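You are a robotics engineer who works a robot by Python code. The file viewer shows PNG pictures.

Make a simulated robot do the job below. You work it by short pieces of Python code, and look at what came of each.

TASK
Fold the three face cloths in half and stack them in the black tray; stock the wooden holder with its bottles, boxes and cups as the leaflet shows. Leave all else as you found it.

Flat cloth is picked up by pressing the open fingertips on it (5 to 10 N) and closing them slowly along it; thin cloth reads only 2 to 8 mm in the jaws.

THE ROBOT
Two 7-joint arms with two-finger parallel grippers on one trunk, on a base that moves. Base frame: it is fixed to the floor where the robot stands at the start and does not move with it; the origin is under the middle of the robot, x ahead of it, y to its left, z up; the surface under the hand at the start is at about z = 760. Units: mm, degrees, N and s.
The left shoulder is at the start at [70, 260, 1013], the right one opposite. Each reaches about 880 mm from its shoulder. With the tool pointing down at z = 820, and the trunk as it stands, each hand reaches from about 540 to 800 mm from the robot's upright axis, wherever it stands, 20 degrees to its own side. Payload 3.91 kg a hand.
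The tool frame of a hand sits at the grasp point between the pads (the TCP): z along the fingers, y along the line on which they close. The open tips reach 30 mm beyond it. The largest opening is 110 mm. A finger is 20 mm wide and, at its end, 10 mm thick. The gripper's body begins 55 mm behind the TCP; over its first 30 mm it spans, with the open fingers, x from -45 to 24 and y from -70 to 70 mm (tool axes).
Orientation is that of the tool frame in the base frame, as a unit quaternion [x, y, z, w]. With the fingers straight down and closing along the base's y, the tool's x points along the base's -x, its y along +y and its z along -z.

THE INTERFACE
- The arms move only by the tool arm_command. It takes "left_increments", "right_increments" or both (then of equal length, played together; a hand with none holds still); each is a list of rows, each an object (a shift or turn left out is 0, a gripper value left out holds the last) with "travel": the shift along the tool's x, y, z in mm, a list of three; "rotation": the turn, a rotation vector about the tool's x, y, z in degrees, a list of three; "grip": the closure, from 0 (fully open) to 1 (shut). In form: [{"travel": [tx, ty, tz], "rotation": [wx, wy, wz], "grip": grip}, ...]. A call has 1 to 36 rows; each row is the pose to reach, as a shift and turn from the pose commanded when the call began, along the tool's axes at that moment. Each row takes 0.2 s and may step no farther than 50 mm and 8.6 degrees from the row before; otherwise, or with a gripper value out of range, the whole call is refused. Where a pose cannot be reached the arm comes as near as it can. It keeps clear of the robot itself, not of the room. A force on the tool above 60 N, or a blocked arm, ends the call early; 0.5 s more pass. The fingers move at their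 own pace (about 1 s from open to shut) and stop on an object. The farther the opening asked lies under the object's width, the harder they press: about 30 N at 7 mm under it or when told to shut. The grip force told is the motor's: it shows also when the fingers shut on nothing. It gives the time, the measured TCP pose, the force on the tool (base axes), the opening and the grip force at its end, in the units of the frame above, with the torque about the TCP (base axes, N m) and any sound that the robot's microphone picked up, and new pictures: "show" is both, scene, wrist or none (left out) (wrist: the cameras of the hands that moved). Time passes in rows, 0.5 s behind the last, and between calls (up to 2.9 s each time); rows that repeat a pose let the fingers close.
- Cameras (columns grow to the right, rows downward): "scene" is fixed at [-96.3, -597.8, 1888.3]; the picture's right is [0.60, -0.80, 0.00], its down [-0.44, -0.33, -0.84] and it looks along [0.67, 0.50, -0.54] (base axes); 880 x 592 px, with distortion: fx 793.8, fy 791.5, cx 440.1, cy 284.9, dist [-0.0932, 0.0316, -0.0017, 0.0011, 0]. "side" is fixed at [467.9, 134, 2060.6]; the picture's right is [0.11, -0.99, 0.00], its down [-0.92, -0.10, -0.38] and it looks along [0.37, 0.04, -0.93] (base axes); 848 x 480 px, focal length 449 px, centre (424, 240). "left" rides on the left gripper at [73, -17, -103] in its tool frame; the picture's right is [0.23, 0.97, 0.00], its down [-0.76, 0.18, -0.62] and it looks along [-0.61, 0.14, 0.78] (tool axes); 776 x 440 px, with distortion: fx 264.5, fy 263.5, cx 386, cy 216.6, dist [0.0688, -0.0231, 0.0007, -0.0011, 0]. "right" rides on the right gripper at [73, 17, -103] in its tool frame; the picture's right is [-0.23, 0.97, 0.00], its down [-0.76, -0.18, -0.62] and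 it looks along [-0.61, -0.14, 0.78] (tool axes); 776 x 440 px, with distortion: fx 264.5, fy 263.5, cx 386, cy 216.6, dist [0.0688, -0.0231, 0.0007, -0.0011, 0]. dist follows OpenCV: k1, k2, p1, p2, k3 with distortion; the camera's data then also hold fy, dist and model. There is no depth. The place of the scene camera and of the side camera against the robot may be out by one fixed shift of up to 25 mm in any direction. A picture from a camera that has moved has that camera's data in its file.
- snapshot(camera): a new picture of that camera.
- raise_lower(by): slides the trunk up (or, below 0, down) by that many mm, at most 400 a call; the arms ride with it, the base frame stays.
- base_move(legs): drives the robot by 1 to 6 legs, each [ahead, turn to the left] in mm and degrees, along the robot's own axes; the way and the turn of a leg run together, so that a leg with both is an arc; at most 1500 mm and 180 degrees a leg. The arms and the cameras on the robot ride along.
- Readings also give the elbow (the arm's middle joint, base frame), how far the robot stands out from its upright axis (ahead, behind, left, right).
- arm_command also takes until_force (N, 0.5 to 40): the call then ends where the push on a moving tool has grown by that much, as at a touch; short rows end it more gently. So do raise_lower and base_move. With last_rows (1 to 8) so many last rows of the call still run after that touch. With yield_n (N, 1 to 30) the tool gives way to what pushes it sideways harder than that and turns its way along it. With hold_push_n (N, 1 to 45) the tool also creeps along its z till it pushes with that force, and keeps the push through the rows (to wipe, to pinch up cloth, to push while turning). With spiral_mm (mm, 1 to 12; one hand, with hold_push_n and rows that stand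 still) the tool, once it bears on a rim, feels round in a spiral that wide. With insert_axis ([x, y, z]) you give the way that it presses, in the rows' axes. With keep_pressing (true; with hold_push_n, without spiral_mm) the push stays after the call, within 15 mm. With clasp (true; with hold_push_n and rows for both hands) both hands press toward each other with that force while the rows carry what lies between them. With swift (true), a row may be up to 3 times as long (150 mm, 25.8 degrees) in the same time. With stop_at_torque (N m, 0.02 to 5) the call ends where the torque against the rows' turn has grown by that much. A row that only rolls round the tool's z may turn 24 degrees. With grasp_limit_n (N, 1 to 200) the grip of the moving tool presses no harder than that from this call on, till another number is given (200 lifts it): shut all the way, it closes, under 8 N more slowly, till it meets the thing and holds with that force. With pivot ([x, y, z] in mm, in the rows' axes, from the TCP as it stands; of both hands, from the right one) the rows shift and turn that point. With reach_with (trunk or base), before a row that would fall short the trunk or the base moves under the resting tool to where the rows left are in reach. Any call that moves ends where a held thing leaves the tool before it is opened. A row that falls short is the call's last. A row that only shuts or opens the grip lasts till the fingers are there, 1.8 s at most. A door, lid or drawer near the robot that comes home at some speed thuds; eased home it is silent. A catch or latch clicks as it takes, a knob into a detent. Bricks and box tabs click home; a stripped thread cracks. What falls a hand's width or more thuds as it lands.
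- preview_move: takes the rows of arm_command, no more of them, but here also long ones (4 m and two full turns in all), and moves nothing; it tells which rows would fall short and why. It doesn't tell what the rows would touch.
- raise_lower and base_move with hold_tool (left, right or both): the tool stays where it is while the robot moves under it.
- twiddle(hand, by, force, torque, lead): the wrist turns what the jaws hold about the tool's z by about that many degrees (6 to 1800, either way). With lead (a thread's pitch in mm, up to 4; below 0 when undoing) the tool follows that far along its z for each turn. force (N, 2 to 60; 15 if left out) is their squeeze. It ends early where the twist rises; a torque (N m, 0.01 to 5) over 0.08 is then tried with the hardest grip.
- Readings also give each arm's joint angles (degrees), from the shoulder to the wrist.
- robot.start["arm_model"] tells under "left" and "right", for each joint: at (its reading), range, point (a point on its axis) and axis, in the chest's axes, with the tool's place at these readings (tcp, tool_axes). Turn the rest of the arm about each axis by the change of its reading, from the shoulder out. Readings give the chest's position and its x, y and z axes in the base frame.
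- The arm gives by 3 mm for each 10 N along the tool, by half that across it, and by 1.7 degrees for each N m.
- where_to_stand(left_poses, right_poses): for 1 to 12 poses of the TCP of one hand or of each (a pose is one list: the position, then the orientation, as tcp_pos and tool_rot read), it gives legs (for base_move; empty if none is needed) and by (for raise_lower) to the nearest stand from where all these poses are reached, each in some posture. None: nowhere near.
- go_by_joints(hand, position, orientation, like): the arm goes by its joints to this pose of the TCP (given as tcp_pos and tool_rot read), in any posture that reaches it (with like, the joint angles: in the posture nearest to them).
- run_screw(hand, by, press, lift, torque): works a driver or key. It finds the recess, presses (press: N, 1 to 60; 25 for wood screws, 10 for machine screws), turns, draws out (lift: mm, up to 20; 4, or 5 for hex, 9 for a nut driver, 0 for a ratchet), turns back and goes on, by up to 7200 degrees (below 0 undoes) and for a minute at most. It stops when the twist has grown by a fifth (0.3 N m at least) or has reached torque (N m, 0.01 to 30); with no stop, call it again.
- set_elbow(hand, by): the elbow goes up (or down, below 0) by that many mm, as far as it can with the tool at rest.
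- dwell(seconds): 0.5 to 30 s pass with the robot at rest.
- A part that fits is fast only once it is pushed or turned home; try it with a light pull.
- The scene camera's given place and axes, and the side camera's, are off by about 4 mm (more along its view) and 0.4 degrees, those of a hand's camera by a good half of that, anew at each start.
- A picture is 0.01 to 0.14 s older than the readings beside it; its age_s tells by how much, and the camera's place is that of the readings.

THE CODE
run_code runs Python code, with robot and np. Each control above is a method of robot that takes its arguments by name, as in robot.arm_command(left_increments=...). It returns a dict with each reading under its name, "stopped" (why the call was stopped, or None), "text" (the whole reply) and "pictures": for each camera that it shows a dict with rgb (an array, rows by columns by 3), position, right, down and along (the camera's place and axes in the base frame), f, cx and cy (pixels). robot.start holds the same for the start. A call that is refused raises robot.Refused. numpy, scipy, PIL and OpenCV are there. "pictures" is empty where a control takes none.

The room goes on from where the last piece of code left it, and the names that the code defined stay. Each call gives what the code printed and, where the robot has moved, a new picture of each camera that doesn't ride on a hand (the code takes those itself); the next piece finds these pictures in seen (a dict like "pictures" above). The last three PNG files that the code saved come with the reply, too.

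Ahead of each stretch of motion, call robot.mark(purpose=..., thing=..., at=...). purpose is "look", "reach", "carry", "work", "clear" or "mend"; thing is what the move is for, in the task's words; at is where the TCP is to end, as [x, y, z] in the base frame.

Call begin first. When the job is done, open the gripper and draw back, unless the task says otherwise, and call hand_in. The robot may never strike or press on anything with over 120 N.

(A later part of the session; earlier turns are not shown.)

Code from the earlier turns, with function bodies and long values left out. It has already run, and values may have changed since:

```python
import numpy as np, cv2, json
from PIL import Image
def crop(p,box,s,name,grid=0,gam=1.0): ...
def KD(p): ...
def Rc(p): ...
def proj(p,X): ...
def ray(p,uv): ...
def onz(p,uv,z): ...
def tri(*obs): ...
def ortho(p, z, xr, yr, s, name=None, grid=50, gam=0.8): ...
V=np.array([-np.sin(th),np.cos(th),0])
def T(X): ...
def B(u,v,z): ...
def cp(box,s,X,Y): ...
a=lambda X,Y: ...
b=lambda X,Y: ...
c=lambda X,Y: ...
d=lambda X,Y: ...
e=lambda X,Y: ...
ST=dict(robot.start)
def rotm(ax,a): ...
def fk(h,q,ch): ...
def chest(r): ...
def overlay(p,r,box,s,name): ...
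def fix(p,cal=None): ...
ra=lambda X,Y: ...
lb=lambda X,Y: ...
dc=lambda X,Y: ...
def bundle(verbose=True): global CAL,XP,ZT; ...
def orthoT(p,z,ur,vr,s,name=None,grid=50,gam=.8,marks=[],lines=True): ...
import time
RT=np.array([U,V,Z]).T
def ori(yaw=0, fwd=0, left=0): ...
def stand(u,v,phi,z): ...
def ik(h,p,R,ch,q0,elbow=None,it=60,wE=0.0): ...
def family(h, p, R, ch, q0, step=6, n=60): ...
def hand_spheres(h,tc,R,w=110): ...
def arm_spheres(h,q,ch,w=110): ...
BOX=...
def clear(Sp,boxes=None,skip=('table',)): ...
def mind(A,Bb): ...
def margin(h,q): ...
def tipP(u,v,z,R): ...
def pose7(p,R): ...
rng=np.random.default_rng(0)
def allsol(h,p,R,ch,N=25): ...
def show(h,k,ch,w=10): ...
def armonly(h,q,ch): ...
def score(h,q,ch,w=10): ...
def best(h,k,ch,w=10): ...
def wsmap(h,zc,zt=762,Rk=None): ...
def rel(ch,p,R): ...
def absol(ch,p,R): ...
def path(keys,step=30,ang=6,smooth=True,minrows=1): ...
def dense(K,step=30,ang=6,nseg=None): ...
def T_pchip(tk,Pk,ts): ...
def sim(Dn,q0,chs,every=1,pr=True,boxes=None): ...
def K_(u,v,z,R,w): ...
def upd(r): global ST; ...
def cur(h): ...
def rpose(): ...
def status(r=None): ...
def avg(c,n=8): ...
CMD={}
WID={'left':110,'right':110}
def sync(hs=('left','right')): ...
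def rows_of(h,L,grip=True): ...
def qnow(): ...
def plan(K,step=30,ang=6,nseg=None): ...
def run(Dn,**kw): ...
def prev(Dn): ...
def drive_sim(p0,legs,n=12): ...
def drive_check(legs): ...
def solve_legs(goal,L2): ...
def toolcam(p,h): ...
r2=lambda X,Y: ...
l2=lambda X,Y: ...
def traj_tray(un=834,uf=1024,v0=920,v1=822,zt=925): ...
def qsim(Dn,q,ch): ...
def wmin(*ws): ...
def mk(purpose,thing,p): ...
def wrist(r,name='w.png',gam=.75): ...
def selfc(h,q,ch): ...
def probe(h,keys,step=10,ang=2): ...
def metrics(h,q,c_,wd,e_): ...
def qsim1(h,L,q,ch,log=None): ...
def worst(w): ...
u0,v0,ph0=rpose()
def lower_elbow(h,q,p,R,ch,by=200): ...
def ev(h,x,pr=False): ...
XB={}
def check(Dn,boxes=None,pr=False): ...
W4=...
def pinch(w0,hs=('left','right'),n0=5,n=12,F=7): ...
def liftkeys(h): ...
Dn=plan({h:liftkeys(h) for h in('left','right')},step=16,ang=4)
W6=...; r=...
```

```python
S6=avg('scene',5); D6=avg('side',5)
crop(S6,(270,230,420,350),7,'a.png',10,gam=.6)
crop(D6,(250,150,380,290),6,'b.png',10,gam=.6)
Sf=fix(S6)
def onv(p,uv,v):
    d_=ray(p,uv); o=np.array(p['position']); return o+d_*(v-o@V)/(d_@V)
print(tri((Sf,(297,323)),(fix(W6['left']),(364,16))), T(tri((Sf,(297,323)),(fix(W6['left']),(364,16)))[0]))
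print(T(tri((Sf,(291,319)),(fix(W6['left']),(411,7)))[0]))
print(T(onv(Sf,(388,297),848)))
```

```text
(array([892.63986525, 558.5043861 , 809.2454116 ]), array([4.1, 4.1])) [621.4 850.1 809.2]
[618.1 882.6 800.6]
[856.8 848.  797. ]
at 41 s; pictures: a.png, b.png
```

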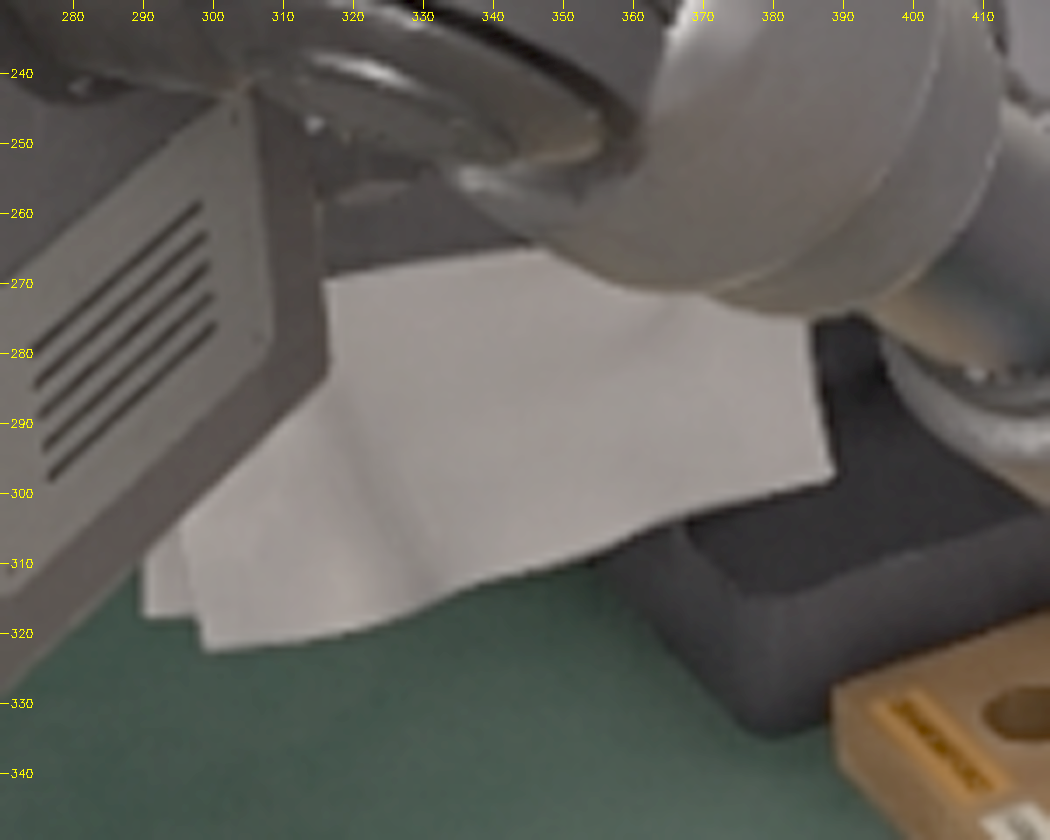

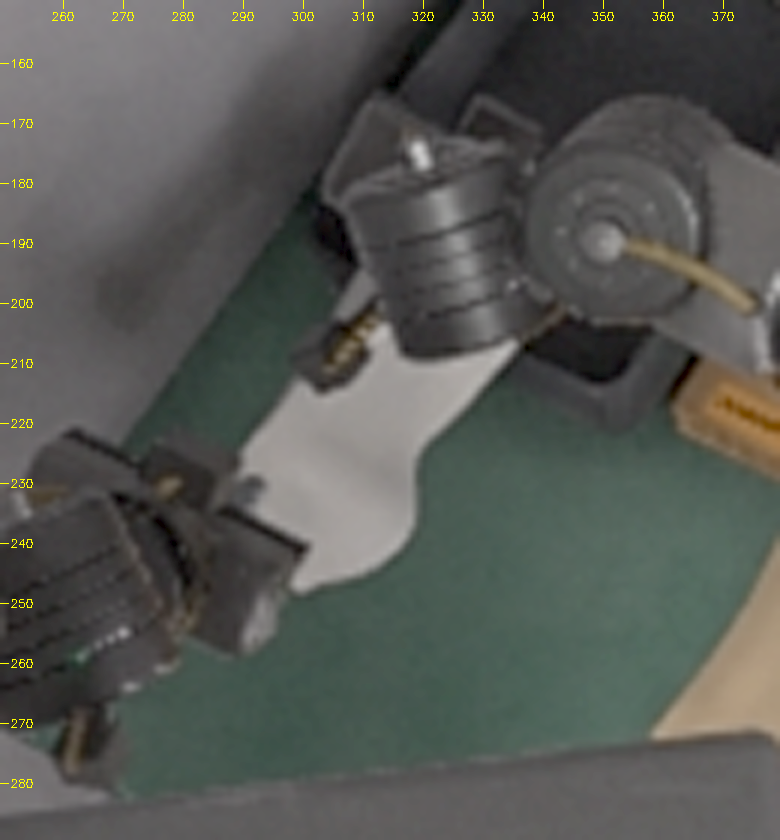

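```python
mk('carry','white face cloth',tipP(1024,815,775,ori(0,20,14)))
r=upd(robot.raise_lower(by=-78,hold_tool='both')); sync(); status()
ch=chest(ST); q=qnow()
for qq in family('right',*cur('right'),ch,q['right'],step=12,n=14): print('   ',qq.round().astype(int),T(fk('right',qq,ch)[0][3]).round(),selfc('right',qq,ch))
```

```text
t 42.4 stopped None robot (np.float64(320.5), np.float64(522.1), 35.3) trunk 1280.8 out [610.0, 280.0, 350.0, 330.0]
  left tcp [615.7 843.6 943.3] tip [631.3 851.4 918.9] z [ 0.52  0.26 -0.81] w 4.2 gf 30.4 F [ 4.2  0.1 -0.7] q [   7    4  -29  132  -25 -104   18] E [279. 824. 908.] wallL 88.0
  right tcp [809.2 836.2 940.9] tip [823.2 849.6 918. ] z [ 0.47  0.45 -0.76] w 4.1 gf 30.4 F [-4.1  2.1  1.6] q [ 34   1 -34  97 -58 -87 130] E [714. 489. 982.] shelf 54.0
  >> ['left hand out of reach, approached as far as the arm can: row 1']
    [ 40   1 -37  93 -82 -85 156] [ 734.  508. 1006.] (110, 29.0)
    [ 37   1 -35  95 -75 -86 147] [724. 502. 996.] (107, 26.0)
    [ 36   1 -34  96 -67 -87 138] [718. 496. 988.] (105, 24.0)
    [ 34   1 -34  97 -58 -87 130] [713. 489. 982.] (101, 24.0)
    [ 33   2 -35  98 -50 -87 122] [709. 483. 977.] (98, 23.0)
    [ 32   2 -37  99 -41 -87 115] [707. 477. 973.] (93, 24.0)
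    [ 31   3 -38 100 -31 -88 107] [705. 473. 970.] (89, 24.0)
    [ 31   3 -40 100 -22 -88 100] [703. 469. 967.] (84, 24.0)
    [ 31   4 -43 101 -13 -88  93] [703. 466. 966.] (78, 24.0)
    [ 30   4 -45 101  -4 -88  86] [702. 465. 965.] (73, 25.0)
    [ 31   4 -47 101   6 -88  78] [702. 466. 965.] (67, 24.0)
    [ 31   4 -49 101  15 -88  71] [702. 467. 966.] (60, 24.0)
    [ 31   4 -51 100  25 -88  64] [701. 470. 967.] (54, 23.0)
    [ 32   3 -53 100  34 -88  57] [700. 475. 968.] (47, 22.0)
    [ 32   2 -55  99  43 -87  49] [699. 481. 970.] (39, 20.0)
    [ 33   1 -56  98  52 -87  42] [696. 488. 972.] (32, 18.0)
    [ 33   0 -57  97  61 -87  34] [693. 496. 974.] (25, 15.0)
    [ 34  -2 -57  96  69 -87  25] [688. 506. 975.] (18, 12.0)
at 42 s; pictures: scene, side
```

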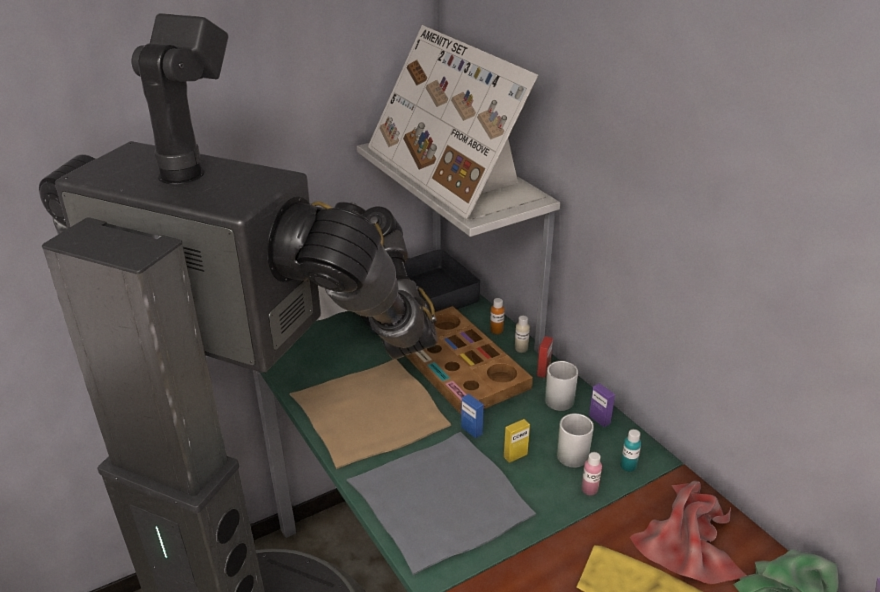

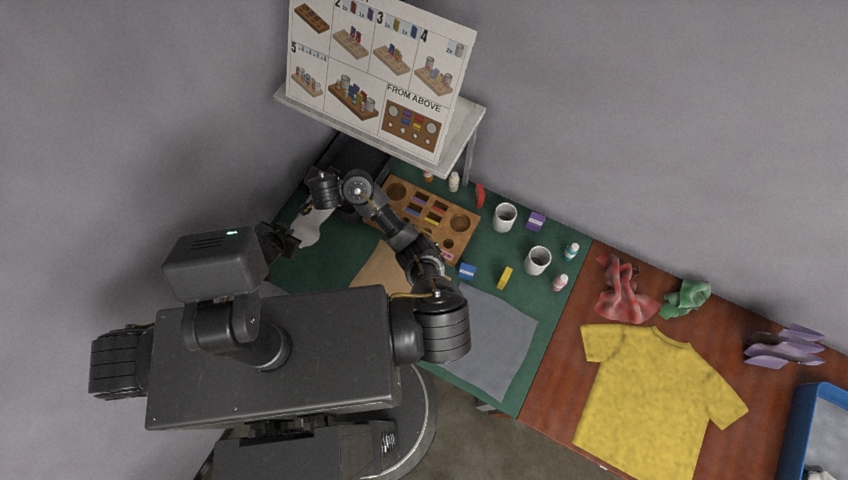

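```python
print(selfc('left',qnow()['left'],chest(ST)))
r=upd(robot.set_elbow(hand='right',by=-20)); sync(); status()
def metrics(h,q,c_,wd,e_):
    Sp=arm_spheres(h,q,c_,wd)
    cl=clear(Sp,skip=('table','things','tab2')); cl.update(clear(Sp[:16],{k:BOX[k] for k in('things','tab2')})); cl['marg']=3*margin(h,q)+10; cl['err']=100-100*e_
    cl['cam']=2*(mind(Sp[-2:-1],Sp[8:14])+11)+20
    Q=(Sp[2:16,:3]-c_[0])@c_[1]; cl['body']=1.5*(clear(np.c_[Q@RT.T,Sp[2:16,3]],{'b':([-80,-188,-165],[125,188,88])})['b']+8)+15
    return cl,Sp
def traykeys(h,x,zf=0,un=832,sp=189,v0_=915,v1_=815):
    du=0 if h=='left' else sp; L=h=='left'
    return [K_(730+du,890,942 if L else 922,ori(0,x[0],x[1]),0),K_(un+4+du,v0_,940 if L else 898+zf,ori(0,x[2],x[3]),0),K_(un+du,v0_,885+zf,ori(0,x[4],x[5]),0),K_(un+du,v1_,778+zf,ori(0,x[6],x[7]),0)]
def tune(h,keyf,x,lo,hi,secs=10,pen=None,q0=None,ch=None,start=None,cap=30):
    q0=qnow()[h] if q0 is None else q0; ch=ch or chest(ST); start=start or (*CMD[h],WID[h])
    def f(x,pr=False):
        q,w=qsim1(h,dense({h:[start]+keyf(x)},40,7)[h],q0,ch)
        if pr: print(h,np.round(x),{k:v for k,v in w.items() if v<45},q.round())
        return min(min(w.values()),cap)-(pen(x) if pen else 0)
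    x=np.array(x,float); fx=f(x); t=time.time()
    while time.time()-t<secs:
        y=np.clip(x+rng.normal(0,3,len(x))*(rng.random(len(x))<.5),lo,hi); g=f(y)
        if g>fx: x,fx=y,g
    f(x,True); return x
XT={}
XT['left']=tune('left',lambda x:traykeys('left',x),[34,20,20,15,15,15,12,12],[15,0,5,0,5,0,5,5],[42,25,40,25,35,25,16,14],pen=lambda x:.15*(x[2]+x[4]+x[6]))
XT['right']=tune('right',lambda x:traykeys('right',x),[33,33,31,39,31,30,20,14],[15,15,15,15,10,15,5,8],[40,45,38,50,34,45,22,15],pen=lambda x:.1*(x[2]+x[4]+x[6]))
```

```text
(-6, 22.0)
t 44.7 stopped None robot (np.float64(320.5), np.float64(522.1), 35.3) trunk 1281.4 out [610.0, 280.0, 350.0, 330.0]
  left tcp [615.3 843.  943.5] tip [631.  850.8 919.1] z [ 0.52  0.26 -0.81] w 4.2 gf 30.3 F [ 4.3 -0.  -0.6] q [   7    4  -30  132  -25 -104   19] E [279. 824. 909.] wallL 88.0
  right tcp [808.9 836.4 941.5] tip [822.9 849.8 918.6] z [ 0.47  0.45 -0.76] w 4.1 gf 29.6 F [-4.2  2.2  1.6] q [ 31   4 -42 101 -17 -88  96] E [703. 467. 967.] shelf 84.0
left [31. 25. 16. 25. 13. 25. 16. 14.] {'shelf': 27, 'leaf': 44, 'wallL': 28, 'marg': 41, 'cam': 36, 'body': 27} [ 37. -10. -48.  61. -23. -80.  35.]
right [30. 45. 19. 50. 26. 45. 19. 15.] {'shelf': 30} [ 50.   3. -31.  38. -30. -54.  88.]
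at 45 s; pictures: scene, side
```

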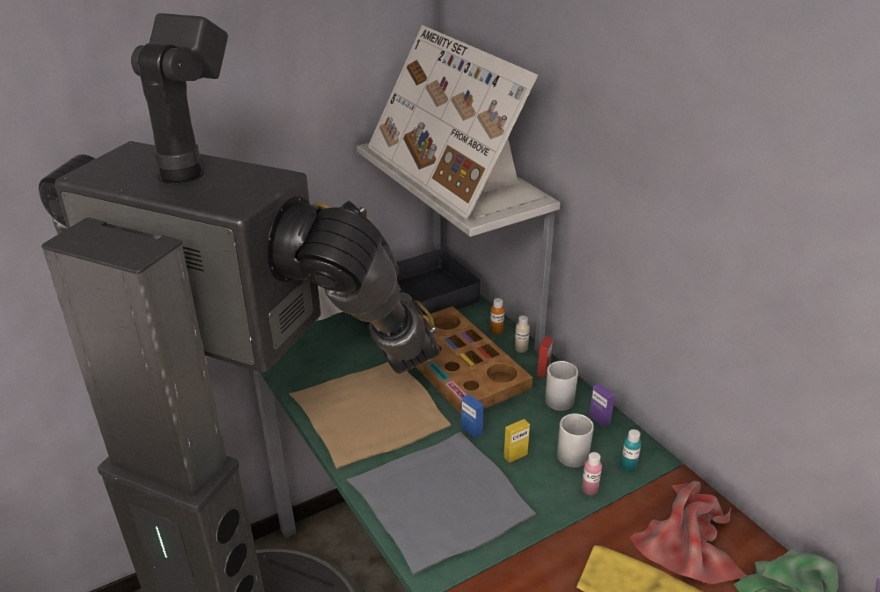

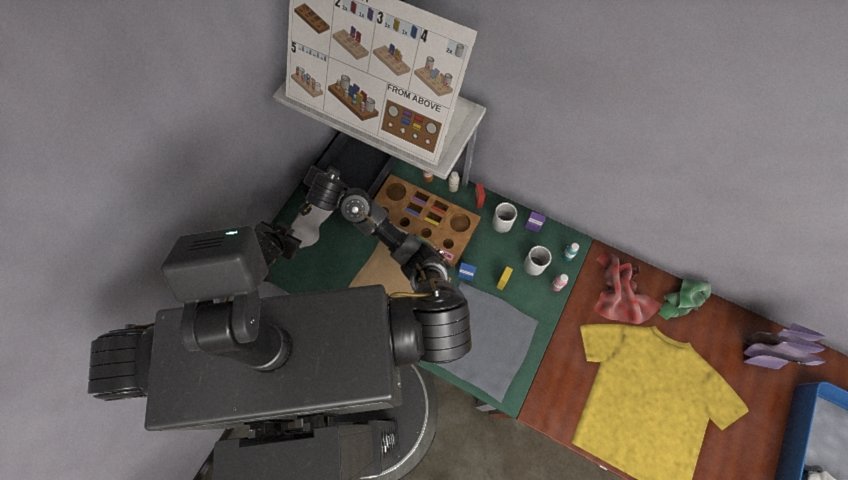

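```python
def traykeys(h,x,zf=0,un=833,sp=189,v0_=915,v1_=815,sp1=192):
    L=h=='left'; d1=0 if L else np.sqrt(sp**2-20**2); d2=0 if L else np.sqrt(sp**2-(42-zf)**2); d3=0 if L else sp; d4=0 if L else sp1
    return [K_(730+d1,890,942 if L else 922,ori(0,x[0],x[1]),0),K_(un+6+d2,v0_,940 if L else 898+zf,ori(0,x[2],x[3]),0),K_(un+1+d3,v0_,888+zf,ori(0,x[4],x[5]),0),K_(un+d4,v1_,778+zf,ori(0,x[6],x[7]),0)]
XT['right'][4]=22
Dn=plan({h:traykeys(h,XT[h])[:3] for h in('left','right')},step=18,ang=4)
TRAY={'rimN':([783,764,760],[787,957,816]),'rimF':([1071,764,760],[1075,957,816]),'rimR':([783,764,760],[1075,768,816]),'rimL':([783,953,760],[1075,957,816]),'holder':([798,418,760],[980,745,791]),'bot':([1015,535,760],[1060,660,852])}
if check(Dn,TRAY):
    mk('carry','white face cloth',Dn['right'][-1][0])
    r=run(Dn,show='wrist'); W7=wrist(r,gam=.6)
```

```text
sim left 16 rows [ 44  -7 -39  69 -28 -97  29] {'shelf': 23, 'leaf': 39, 'wallL': 27, 'cam': 33}
sim right 16 rows [ 49   4 -25  49 -30 -36  91] {'shelf': 28}
arms 27
preview: every row is in reach
t 50.0 stopped None robot (np.float64(320.5), np.float64(522.1), 35.3) trunk 1281.3 out [810.0, 280.0, 320.0, 350.0]
  left tcp [826.2 902.3 913.9] tip [832.5 914.9 887.4] z [ 0.21  0.42 -0.88] w 4.2 gf 29.6 F [ 0.5 -0.1  0. ] q [ 44  -7 -39  70 -26 -98  28] E [ 490.  877. 1029.] shelf 32.0
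  right tcp [1014.5  893.3  907.9] tip [1024.8  913.9  888.7] z [ 0.34  0.69 -0.64] w 4.1 gf 29.7 F [-0.1  3.1  0.7] q [ 49   5 -28  50 -30 -35  93] E [ 784.  509. 1054.] shelf 29.0
  >> ["left joints allow a turn about the tool's z of: [260.0, -230.0]", "right joints allow a turn about the tool's z of: [120.0, -360.0]"]
at 50 s; pictures: scene, side, w.png
```

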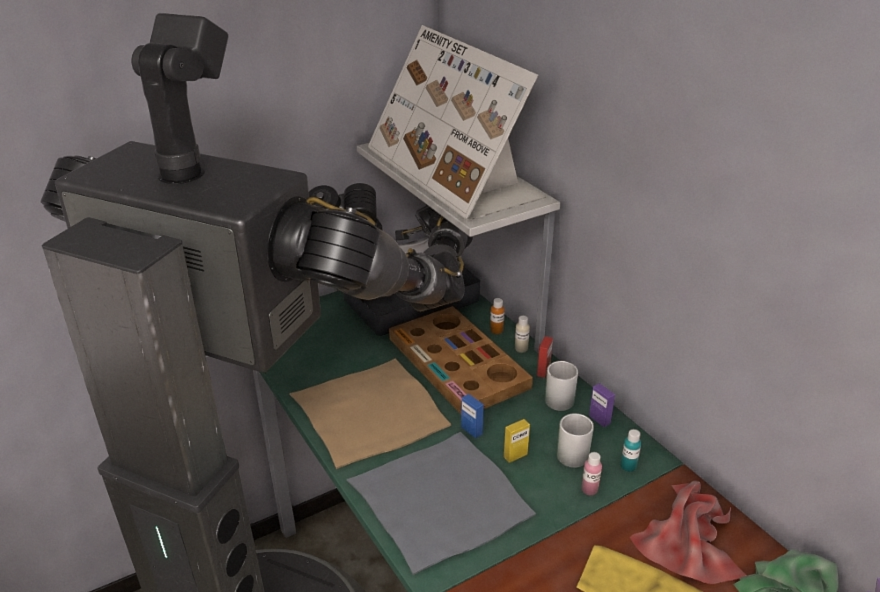

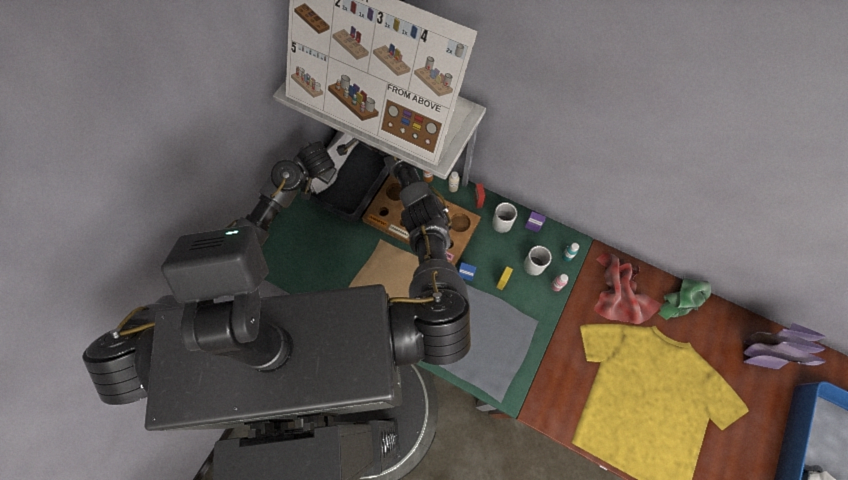

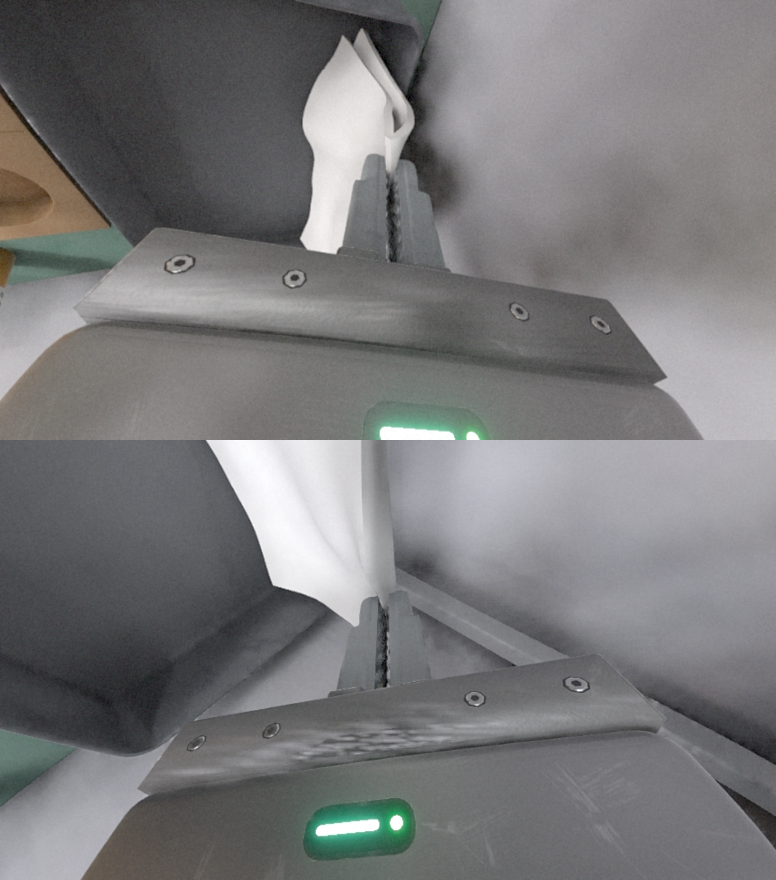

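```python
Lf=fix(W7['left']); Rf=fix(W7['right'])
for z_ in(770,780): print(z_,[T(onz(Lf,uv,z_)) for uv in((344,35),(361,28),(304,125),(301,243))],T(onz(Rf,(273,145),z_)))
print('far corner',T(tri((Lf,(301,243)),(Rf,(273,145)))[0]))
print('far rim',[T(onz(Rf,uv,815)) for uv in((170,298),(300,200),(100,313),(10,288))])
print('floor corner',[T(onz(Rf,uv,763)) for uv in((122,230),(260,150))])
A=[orthoT(W7[h],765,(760,1110),(740,1000),2.2,gam=.5) for h in('left','right')]
Image.fromarray(np.hstack(A)).save('a.png')
```

```text
770 [array([810.7, 923. , 770. ]), array([804.5, 934.8, 770. ]), array([885.8, 897.4, 770. ]), array([1088.3,  901.1,  770. ])] [1060.5  899.5  770. ]
780 [array([807.1, 919.5, 780. ]), array([801.3, 930.7, 780. ]), array([878.7, 895.1, 780. ]), array([1071.6,  898.6,  780. ])] [1052.4  896.6  780. ]
far corner [1036.   891.9  800.9]
far rim [array([1076.1,  777.7,  815. ]), array([1081.5,  882.3,  815. ]), array([1050.5,  759.1,  815. ]), array([1009.2,  760.7,  815. ])]
floor corner [array([1055.1,  785.8,  763. ]), array([1063. ,  889.9,  763. ])]
at 50 s; pictures: a.png
```

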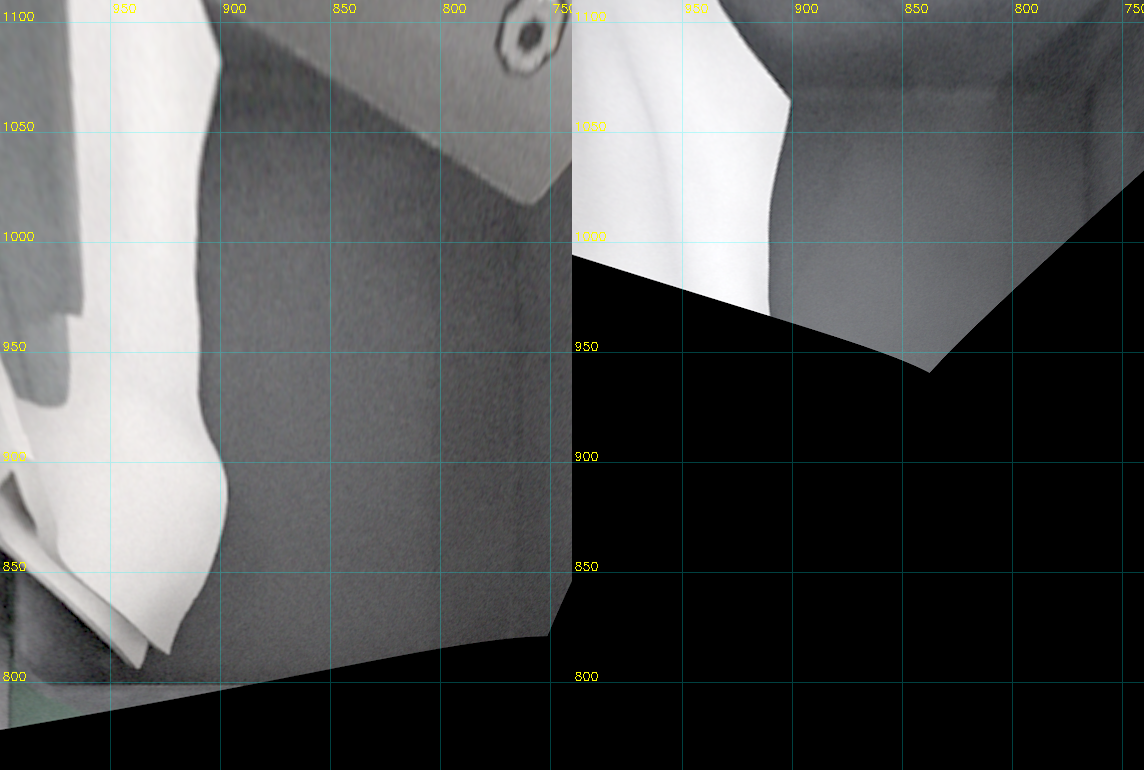

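```python
def laykeys(h,zf=0,un=834,sp=191,v0_=924,v1_=814):
    L=h=='left'; u_=un if L else un+sp
    til=[(13,25),(13,19),(14,14),(14,11),(14,10)] if L else [(22,40),(22,30),(21,20),(19,14),(18,11)]
    pts_=[(v0_,872),(v0_-29,851),(v0_-68,821),(v1_+12,792),(v1_,779)]
    return [K_(u_,v_,z_+zf,ori(0,*t_),0) for (v_,z_),t_ in zip(pts_,til)]
Dn=plan({h:laykeys(h) for h in('left','right')},step=14,ang=3.5)
if check(Dn,TRAY):
    mk('carry','white face cloth',Dn['right'][-1][0])
    r=run(Dn,show='wrist'); W8=wrist(r,gam=.6)
```

```text
sim left 14 rows [ 37 -12 -40  59 -23 -81  29] {'shelf': 36, 'wallL': 30, 'body': 21, 'rimN': 26.0, 'rimR': 19.0}
sim right 14 rows [ 55   1 -34  27 -31 -53  89] {'shelf': 6, 'leaf': 28, 'rimF': 38.0, 'rimR': 19.0}
arms 19
preview: every row is in reach
at 50 s; pictures: scene, side
```

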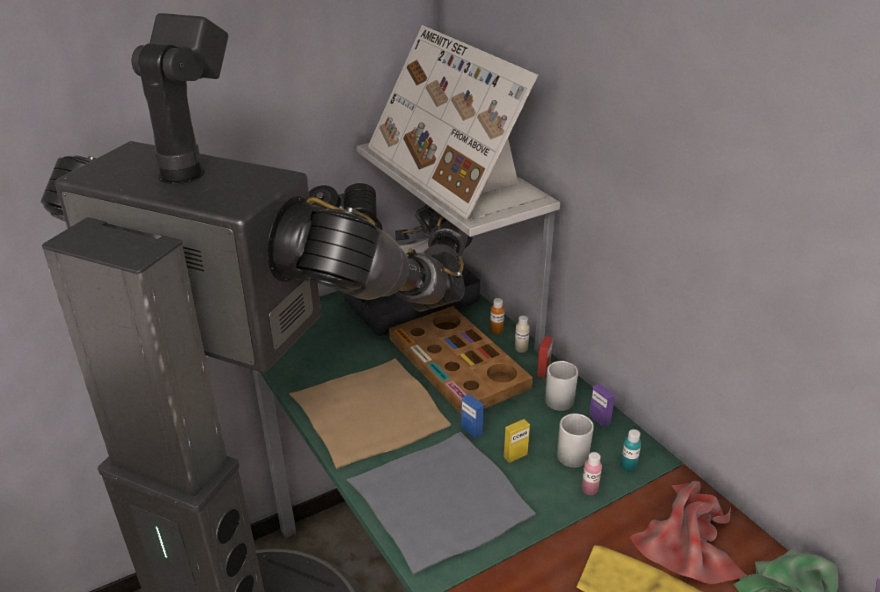

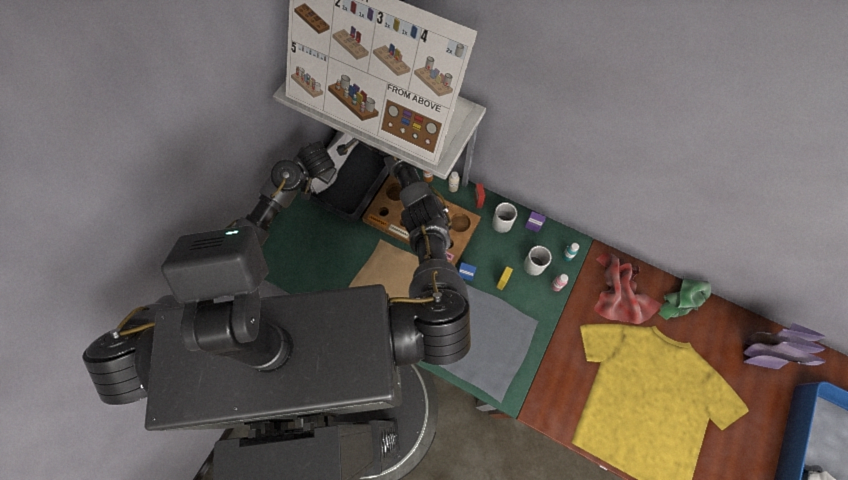

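```python
TIL={'left':[13,25,13,19,14,14,14,11,14,10],'right':[23,44,24,36,23,27,21,19,19,13]}
def laykeys(h,til,zf=0,un=834,sp=191,v0_=924,v1_=814):
    L=h=='left'; u_=un if L else un+sp
    pts_=[(v0_,872),(v0_-29,851),(v0_-68,821),(v1_+12,792),(v1_,779)]
    return [K_(u_,v_,z_+zf,ori(0,*t_),0) for (v_,z_),t_ in zip(pts_,np.reshape(til,(5,2)))]
TIL['right']=tune('right',lambda x:laykeys('right',x),TIL['right'],[15]*8+[10,8],[28,46,28,40,26,32,23,22,20,14],secs=8,cap=22,pen=lambda x:.02*np.sum(x))
Dn=plan({h:laykeys(h,TIL[h]) for h in('left','right')},step=14,ang=3.5)
if check(Dn,TRAY):
    mk('carry','white face cloth',Dn['right'][-1][0])
    r=run(Dn,show='wrist'); W8=wrist(r,gam=.6)
```

```text
right [28. 34. 28. 24. 26. 16. 20. 17. 20. 13.] {'shelf': 22, 'leaf': 44, 'post2': 42} [ 52.   3. -33.  35. -29. -55.  88.]
sim left 16 rows [ 37 -12 -40  59 -23 -81  29] {'shelf': 33, 'wallL': 30, 'body': 21, 'rimN': 26.0, 'rimR': 19.0}
sim right 16 rows [ 52   3 -33  35 -29 -55  88] {'shelf': 22, 'rimF': 38.0, 'rimR': 18.0}
arms 8
preview: every row is in reach
t 53.7 stopped None robot (np.float64(320.5), np.float64(522.1), 35.3) trunk 1280.9 out [760.0, 280.0, 330.0, 340.0]
  left tcp [825.6 809.  807.7] tip [832.8 814.5 779.1] z [ 0.24  0.19 -0.95] w 4.2 gf 29.8 F [1.4 0.8 0.7] q [ 37 -12 -41  59 -22 -81  29] E [ 478.  828. 1002.] wallL 85.0
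  right tcp [1016.5  807.5  807.5] tip [1026.9  814.   780.1] z [ 0.35  0.22 -0.91] w 4.1 gf 30.2 F [-1.2  1.6  1.6] q [ 52   3 -34  35 -29 -54  89] E [ 784.  527. 1067.] shelf 21.0
  >> ["left joints allow a turn about the tool's z of: [320.0, -30.0]", "right joints allow a turn about the tool's z of: [280.0, -360.0]"]
at 54 s; pictures: scene, side, w.png
```

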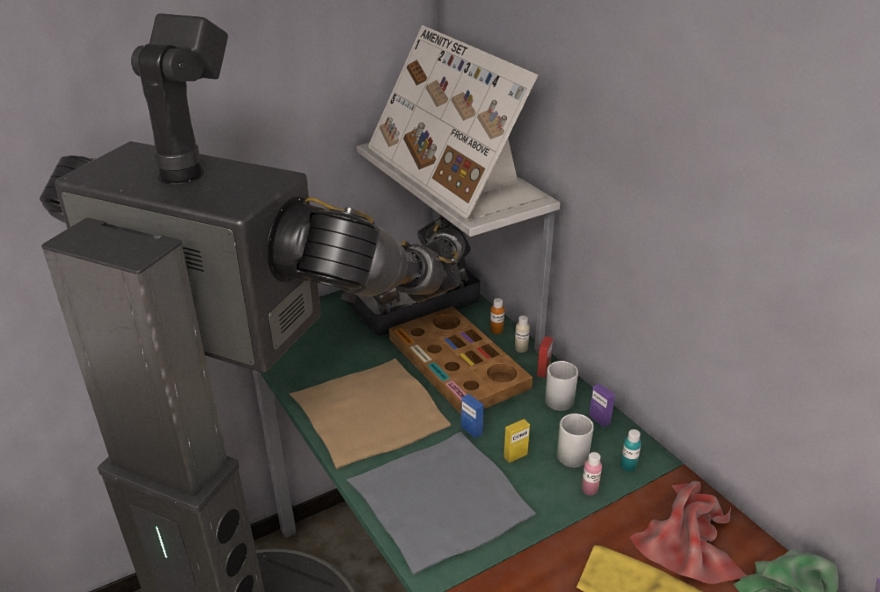

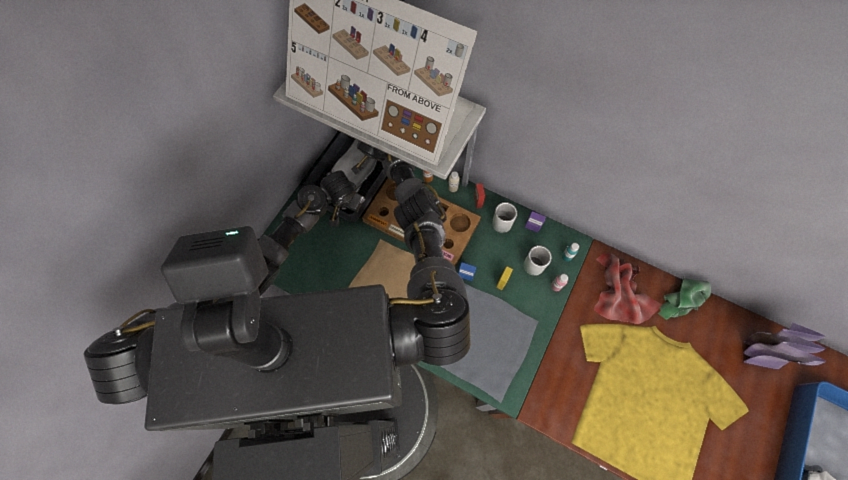

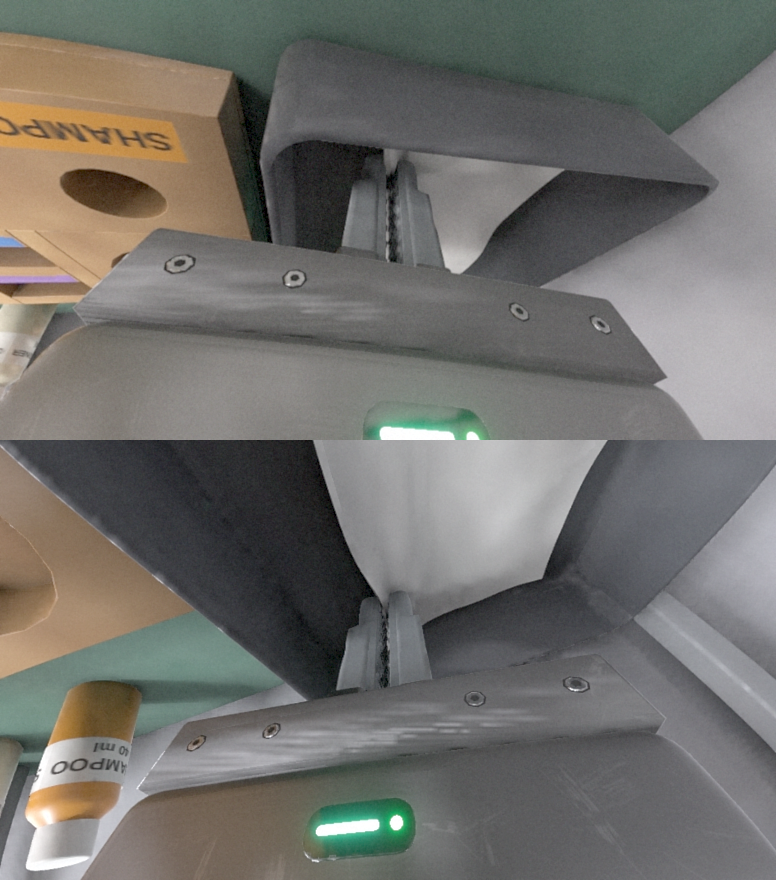

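```python
print([T(onz(fix(W8['right']),uv,769)) for uv in((543,138),(606,0),(315,0))])
def relkeys(h,til,zf=0,un=834,sp=191,v1_=814):
    L=h=='left'; u_=un if L else un+sp; t0=(14,10) if L else tuple(til[-2:]); t1=(16,10) if L else (t0[0]+6,t0[1]+2)
    return [K_(u_,v1_-1,780+zf,ori(0,*t0),22),K_(u_,v1_-2,781+zf,ori(0,*t0),22),K_(u_,v1_-11,792+zf,ori(0,*t0),22),K_(u_-3,v1_-13,812+zf,ori(0,*t1),22),K_(u_-15,v1_-5,845+zf*.5,ori(0,t1[0]+6,t1[1]+8),26)]
Dn=plan({h:relkeys(h,TIL[h]) for h in('left','right')},nseg=[2,2,2,2,2])
if check(Dn,TRAY):
    mk('clear','white face cloth',Dn['right'][-1][0])
    r=run(Dn,show='wrist'); W9=wrist(r,gam=.6)
    A=[orthoT(W9[h],768,(760,1110),(740,1000),2.2,gam=.6) for h in('left','right')]
    Image.fromarray(np.hstack(A)).save('a.png')
```

```text
[array([1060.7,  927.3,  769. ]), array([981.1, 928.6, 769. ]), array([945.5, 807.3, 769. ])]
sim left 10 rows [ 35  -7 -50  80 -21 -91  36] {'marg': 39, 'body': 16, 'rimN': 26.0, 'rimR': 3.0, 'holder': 35.0}
sim right 10 rows [ 42  13 -40  71 -26 -61  99] {'shelf': 21, 'rimF': 37.0, 'rimR': -0.0}
arms 16
preview: every row is in reach
t 57.6 stopped None robot (np.float64(320.5), np.float64(522.1), 35.3) trunk 1280.8 out [750.0, 280.0, 320.0, 410.0]
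  left tcp [807.  799.3 870.6] tip [818.  808.3 844.2] z [ 0.37  0.3  -0.88] w 26.4 gf 0.0 F [-0.2 -0.1  0.1] q [ 35  -7 -50  80 -20 -91  35] E [454. 850. 987.] wallL 64.0
  right tcp [996.1 797.4 868.2] tip [1011.7  808.1  845. ] z [ 0.52  0.36 -0.77] w 25.0 gf 0.1 F [0.1 2.3 1.3] q [ 41  13 -39  70 -24 -62  97] E [ 781.  446. 1017.] shelf 48.0
  >> ["left joints allow a turn about the tool's z of: [190.0, -150.0]", "right joints allow a turn about the tool's z of: [140.0, -360.0]"]
at 58 s; pictures: scene, side, w.png, a.png
```

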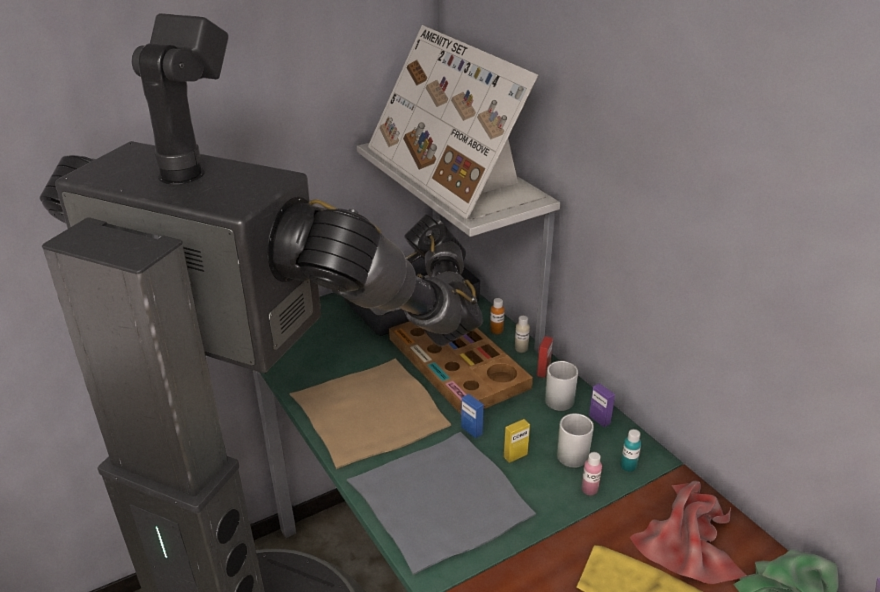

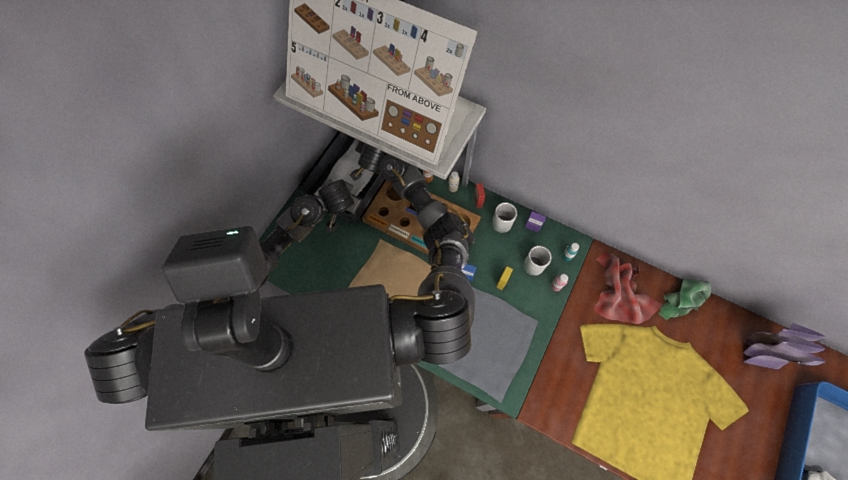

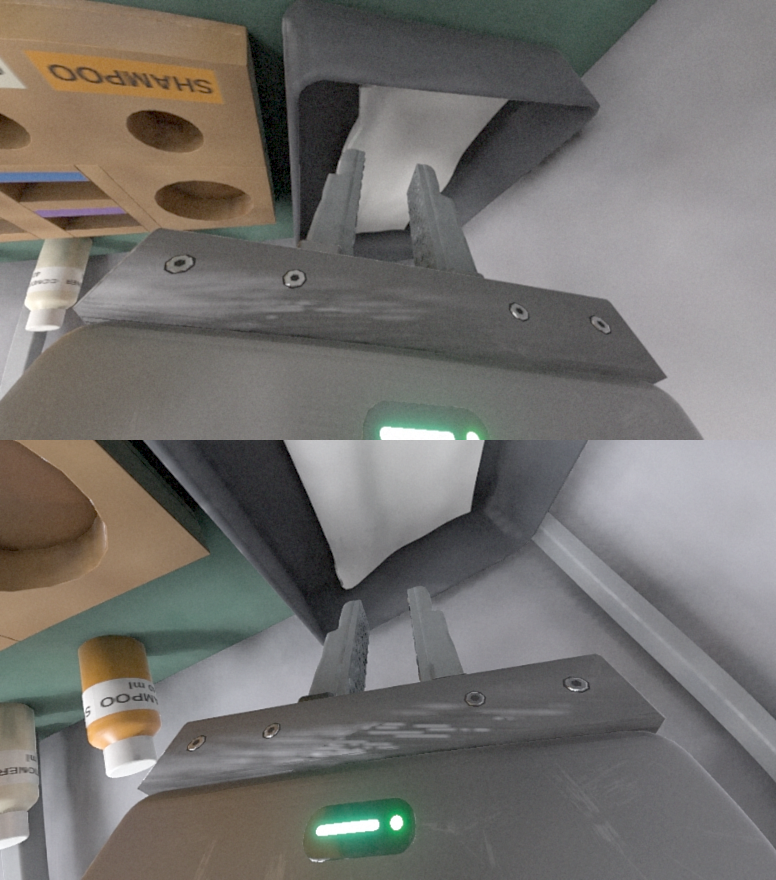

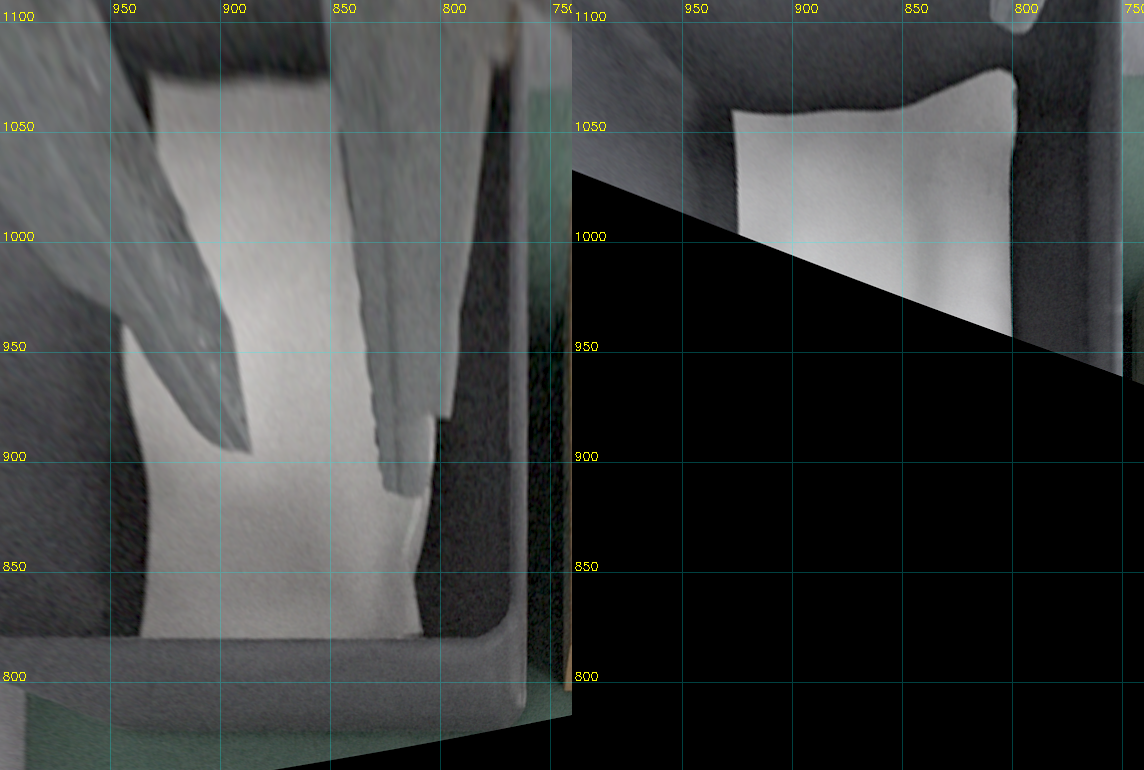

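```python
def metrics(h,q,c_,wd,e_):
    Sp=arm_spheres(h,q,c_,wd)
    cl=clear(Sp,skip=('table','things','tab2')); cl.update(clear(Sp[:16],{k:BOX[k] for k in('things','tab2')})); cl['marg']=3*margin(h,q)+10; cl['err']=100-100*e_
    cl['cam']=2*(mind(Sp[-2:-1],Sp[8:14])+9)+20
    Q=(Sp[2:16,:3]-c_[0])@c_[1]; cl['body']=1.5*(clear(np.c_[Q@RT.T,Sp[2:16,3]],{'b':([-80,-188,-165],[125,188,88])})['b']+8)+15
    return cl,Sp
PIN={'t':{'left':(647.5,637),'right':(641,445),'yaw':-92},'g':{'left':(645,353),'right':(645,161),'yaw':-90}}
def toT(k,chP,chT): return (*absol(chT,*rel(chP,k[0],k[1])),k[2])
def seq(h,n,php,x,zc,zT,start,q0,zf=0,pr=False):
    chP=stand(u0,v0,php,zc); chT=stand(u0,v0,ph0,zc); chT2=stand(u0,v0,ph0,zT); L=h=='left'
    pu,pv=PIN[n][h]; yw=PIN[n]['yaw']; du=0 if L else 189
    pre=K_(pu,pv,840,ori(yw,x[0],x[1]),55)
    S1_=[start,K_(680+du*.9,790,880,ori(0,x[2],x[3]),55),toT(pre,chP,chT)]
    q,w1=qsim1(h,dense({h:S1_},40,8)[h],q0,chT); q1=q
    S3=[pre,K_(pu,pv,795,ori(yw,x[0]*.35,x[1]*.35),55),K_(pu,pv,763,ori(yw),55),K_(pu,pv,805,ori(yw,x[4]*.4,x[5]*.4),0),K_(pu+15,pv,860,ori(yw,x[4]*.8,x[5]*.8),0),K_(pu+45,pv,905,ori(yw,x[4],x[5]),0)]
    lg=[]; q,w2=qsim1(h,dense({h:S3},40,8)[h],q,chP,lg); q2=q
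    M=K_(660+du,860,935 if L else 925,ori(0,x[6],x[7]),0)
    q,w3=qsim1(h,dense({h:[toT(S3[-1],chP,chT),M]},40,8)[h],q,chT); q3=q
    if zT!=zc: q,w=qsim1(h,[M]*2,q,[stand(u0,v0,ph0,z) for z in np.linspace(zc,zT,3)[1:]]); w3=wmin(w3,w)
    if not L: q,de=lower_elbow(h,q,*M[:2],chT2)
    C=[M]+traykeys(h,XT[h],zf)[:3]+laykeys(h,TIL[h],zf)
    q4,w4=qsim1(h,dense({h:C},45,9)[h],q,chT2)
    if pr: print(h,n,php,np.round(x),worst(w1),q1.round(),'|',worst(w2),lg[2][0].round(),q2.round(),'|',worst(w3),q3.round(),'|',worst(w4))
    return min(min(w.values()) for w in(w1,w2,w3,w4))
def opt(f,x,lo,hi,secs,sig=4):
    x=np.array(x,float); fx=f(x); t=time.time()
    while time.time()-t<secs:
        y=np.clip(x+rng.normal(0,sig,len(x))*(rng.random(len(x))<.4),lo,hi); g=f(y)
        if g>=fx: x,fx=y,g
    return x,fx
XS={}
for php in(0,):
  for zc in(1281,1330):
    for h in('left','right'):
        st_=(*CMD[h],26); q0=qnow()[h]
        if zc!=1281: q0=qsim1(h,[st_],q0,stand(u0,v0,ph0,1300))[0]
        x,fx=opt(lambda x:seq(h,'t',php,x,zc,1281,st_,q0,6),[28,0,32,20,40,0,34,25],[10,-15,15,0,20,-15,20,10],[45,15,45,40,50,15,42,42],9)
        XS[h,php,zc]=x; seq(h,'t',php,x,zc,1281,st_,q0,6,True)
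```

```text
left t 0 [ 32.  -4.  35.   1.  41. -12.  33.  31.] ('cam', 4) [ -7.  14. -33. 137. -56. -99.  -2.] | ('cam', 5) [ -11.   -2.  -19.  126.  -29. -106.  -47.] [ -8.  11. -22. 144. -47. -90. -19.] | ('marg', 13) [  12.   -5.  -27.  125.  -69. -114.   52.] | ('body', 15)
right t 0 [23. 15. 37. 12. 30.  9. 37. 23.] ('marg', 35) [ -8.  15. -42. 136.   0. -93. 137.] | ('marg', 22) [  -4.    7.  -40.  124.    5. -107.  128.] [   9.   16.  -51.  139.   -6. -107.  152.] | ('marg', 33) [ 40.   6. -52.  95. -19. -90. 106.] | ('shelf', 29)
left t 0 [ 14. -10.  29.  15.  27. -15.  34.  14.] ('wallL', 15) [-17.  -3. -16. 128. -10. -96. -69.] | ('body', 24) [  -7.    0.  -23.  108.  -14. -102.  -56.] [-16.  -6. -14. 135.  -4. -91. -78.] | ('cam', 16) [  8.   7. -31. 124. -24. -93.  22.] | ('body', 21)
right t 0 [15.  5. 41. 30. 27.  2. 34. 24.] ('shelf', 45) [  23.   22.  -88.  125.   52. -101.  131.] | ('marg', 36) [  11.   10.  -67.  103.   63. -106.   97.] [  46.   22. -107.  131.   41. -106.  159.] | ('marg', 38) [ 33.   3. -57.  90.  32. -80.  60.] | ('shelf', 35)
at 58 s; pictures: none, as the robot has not moved
```

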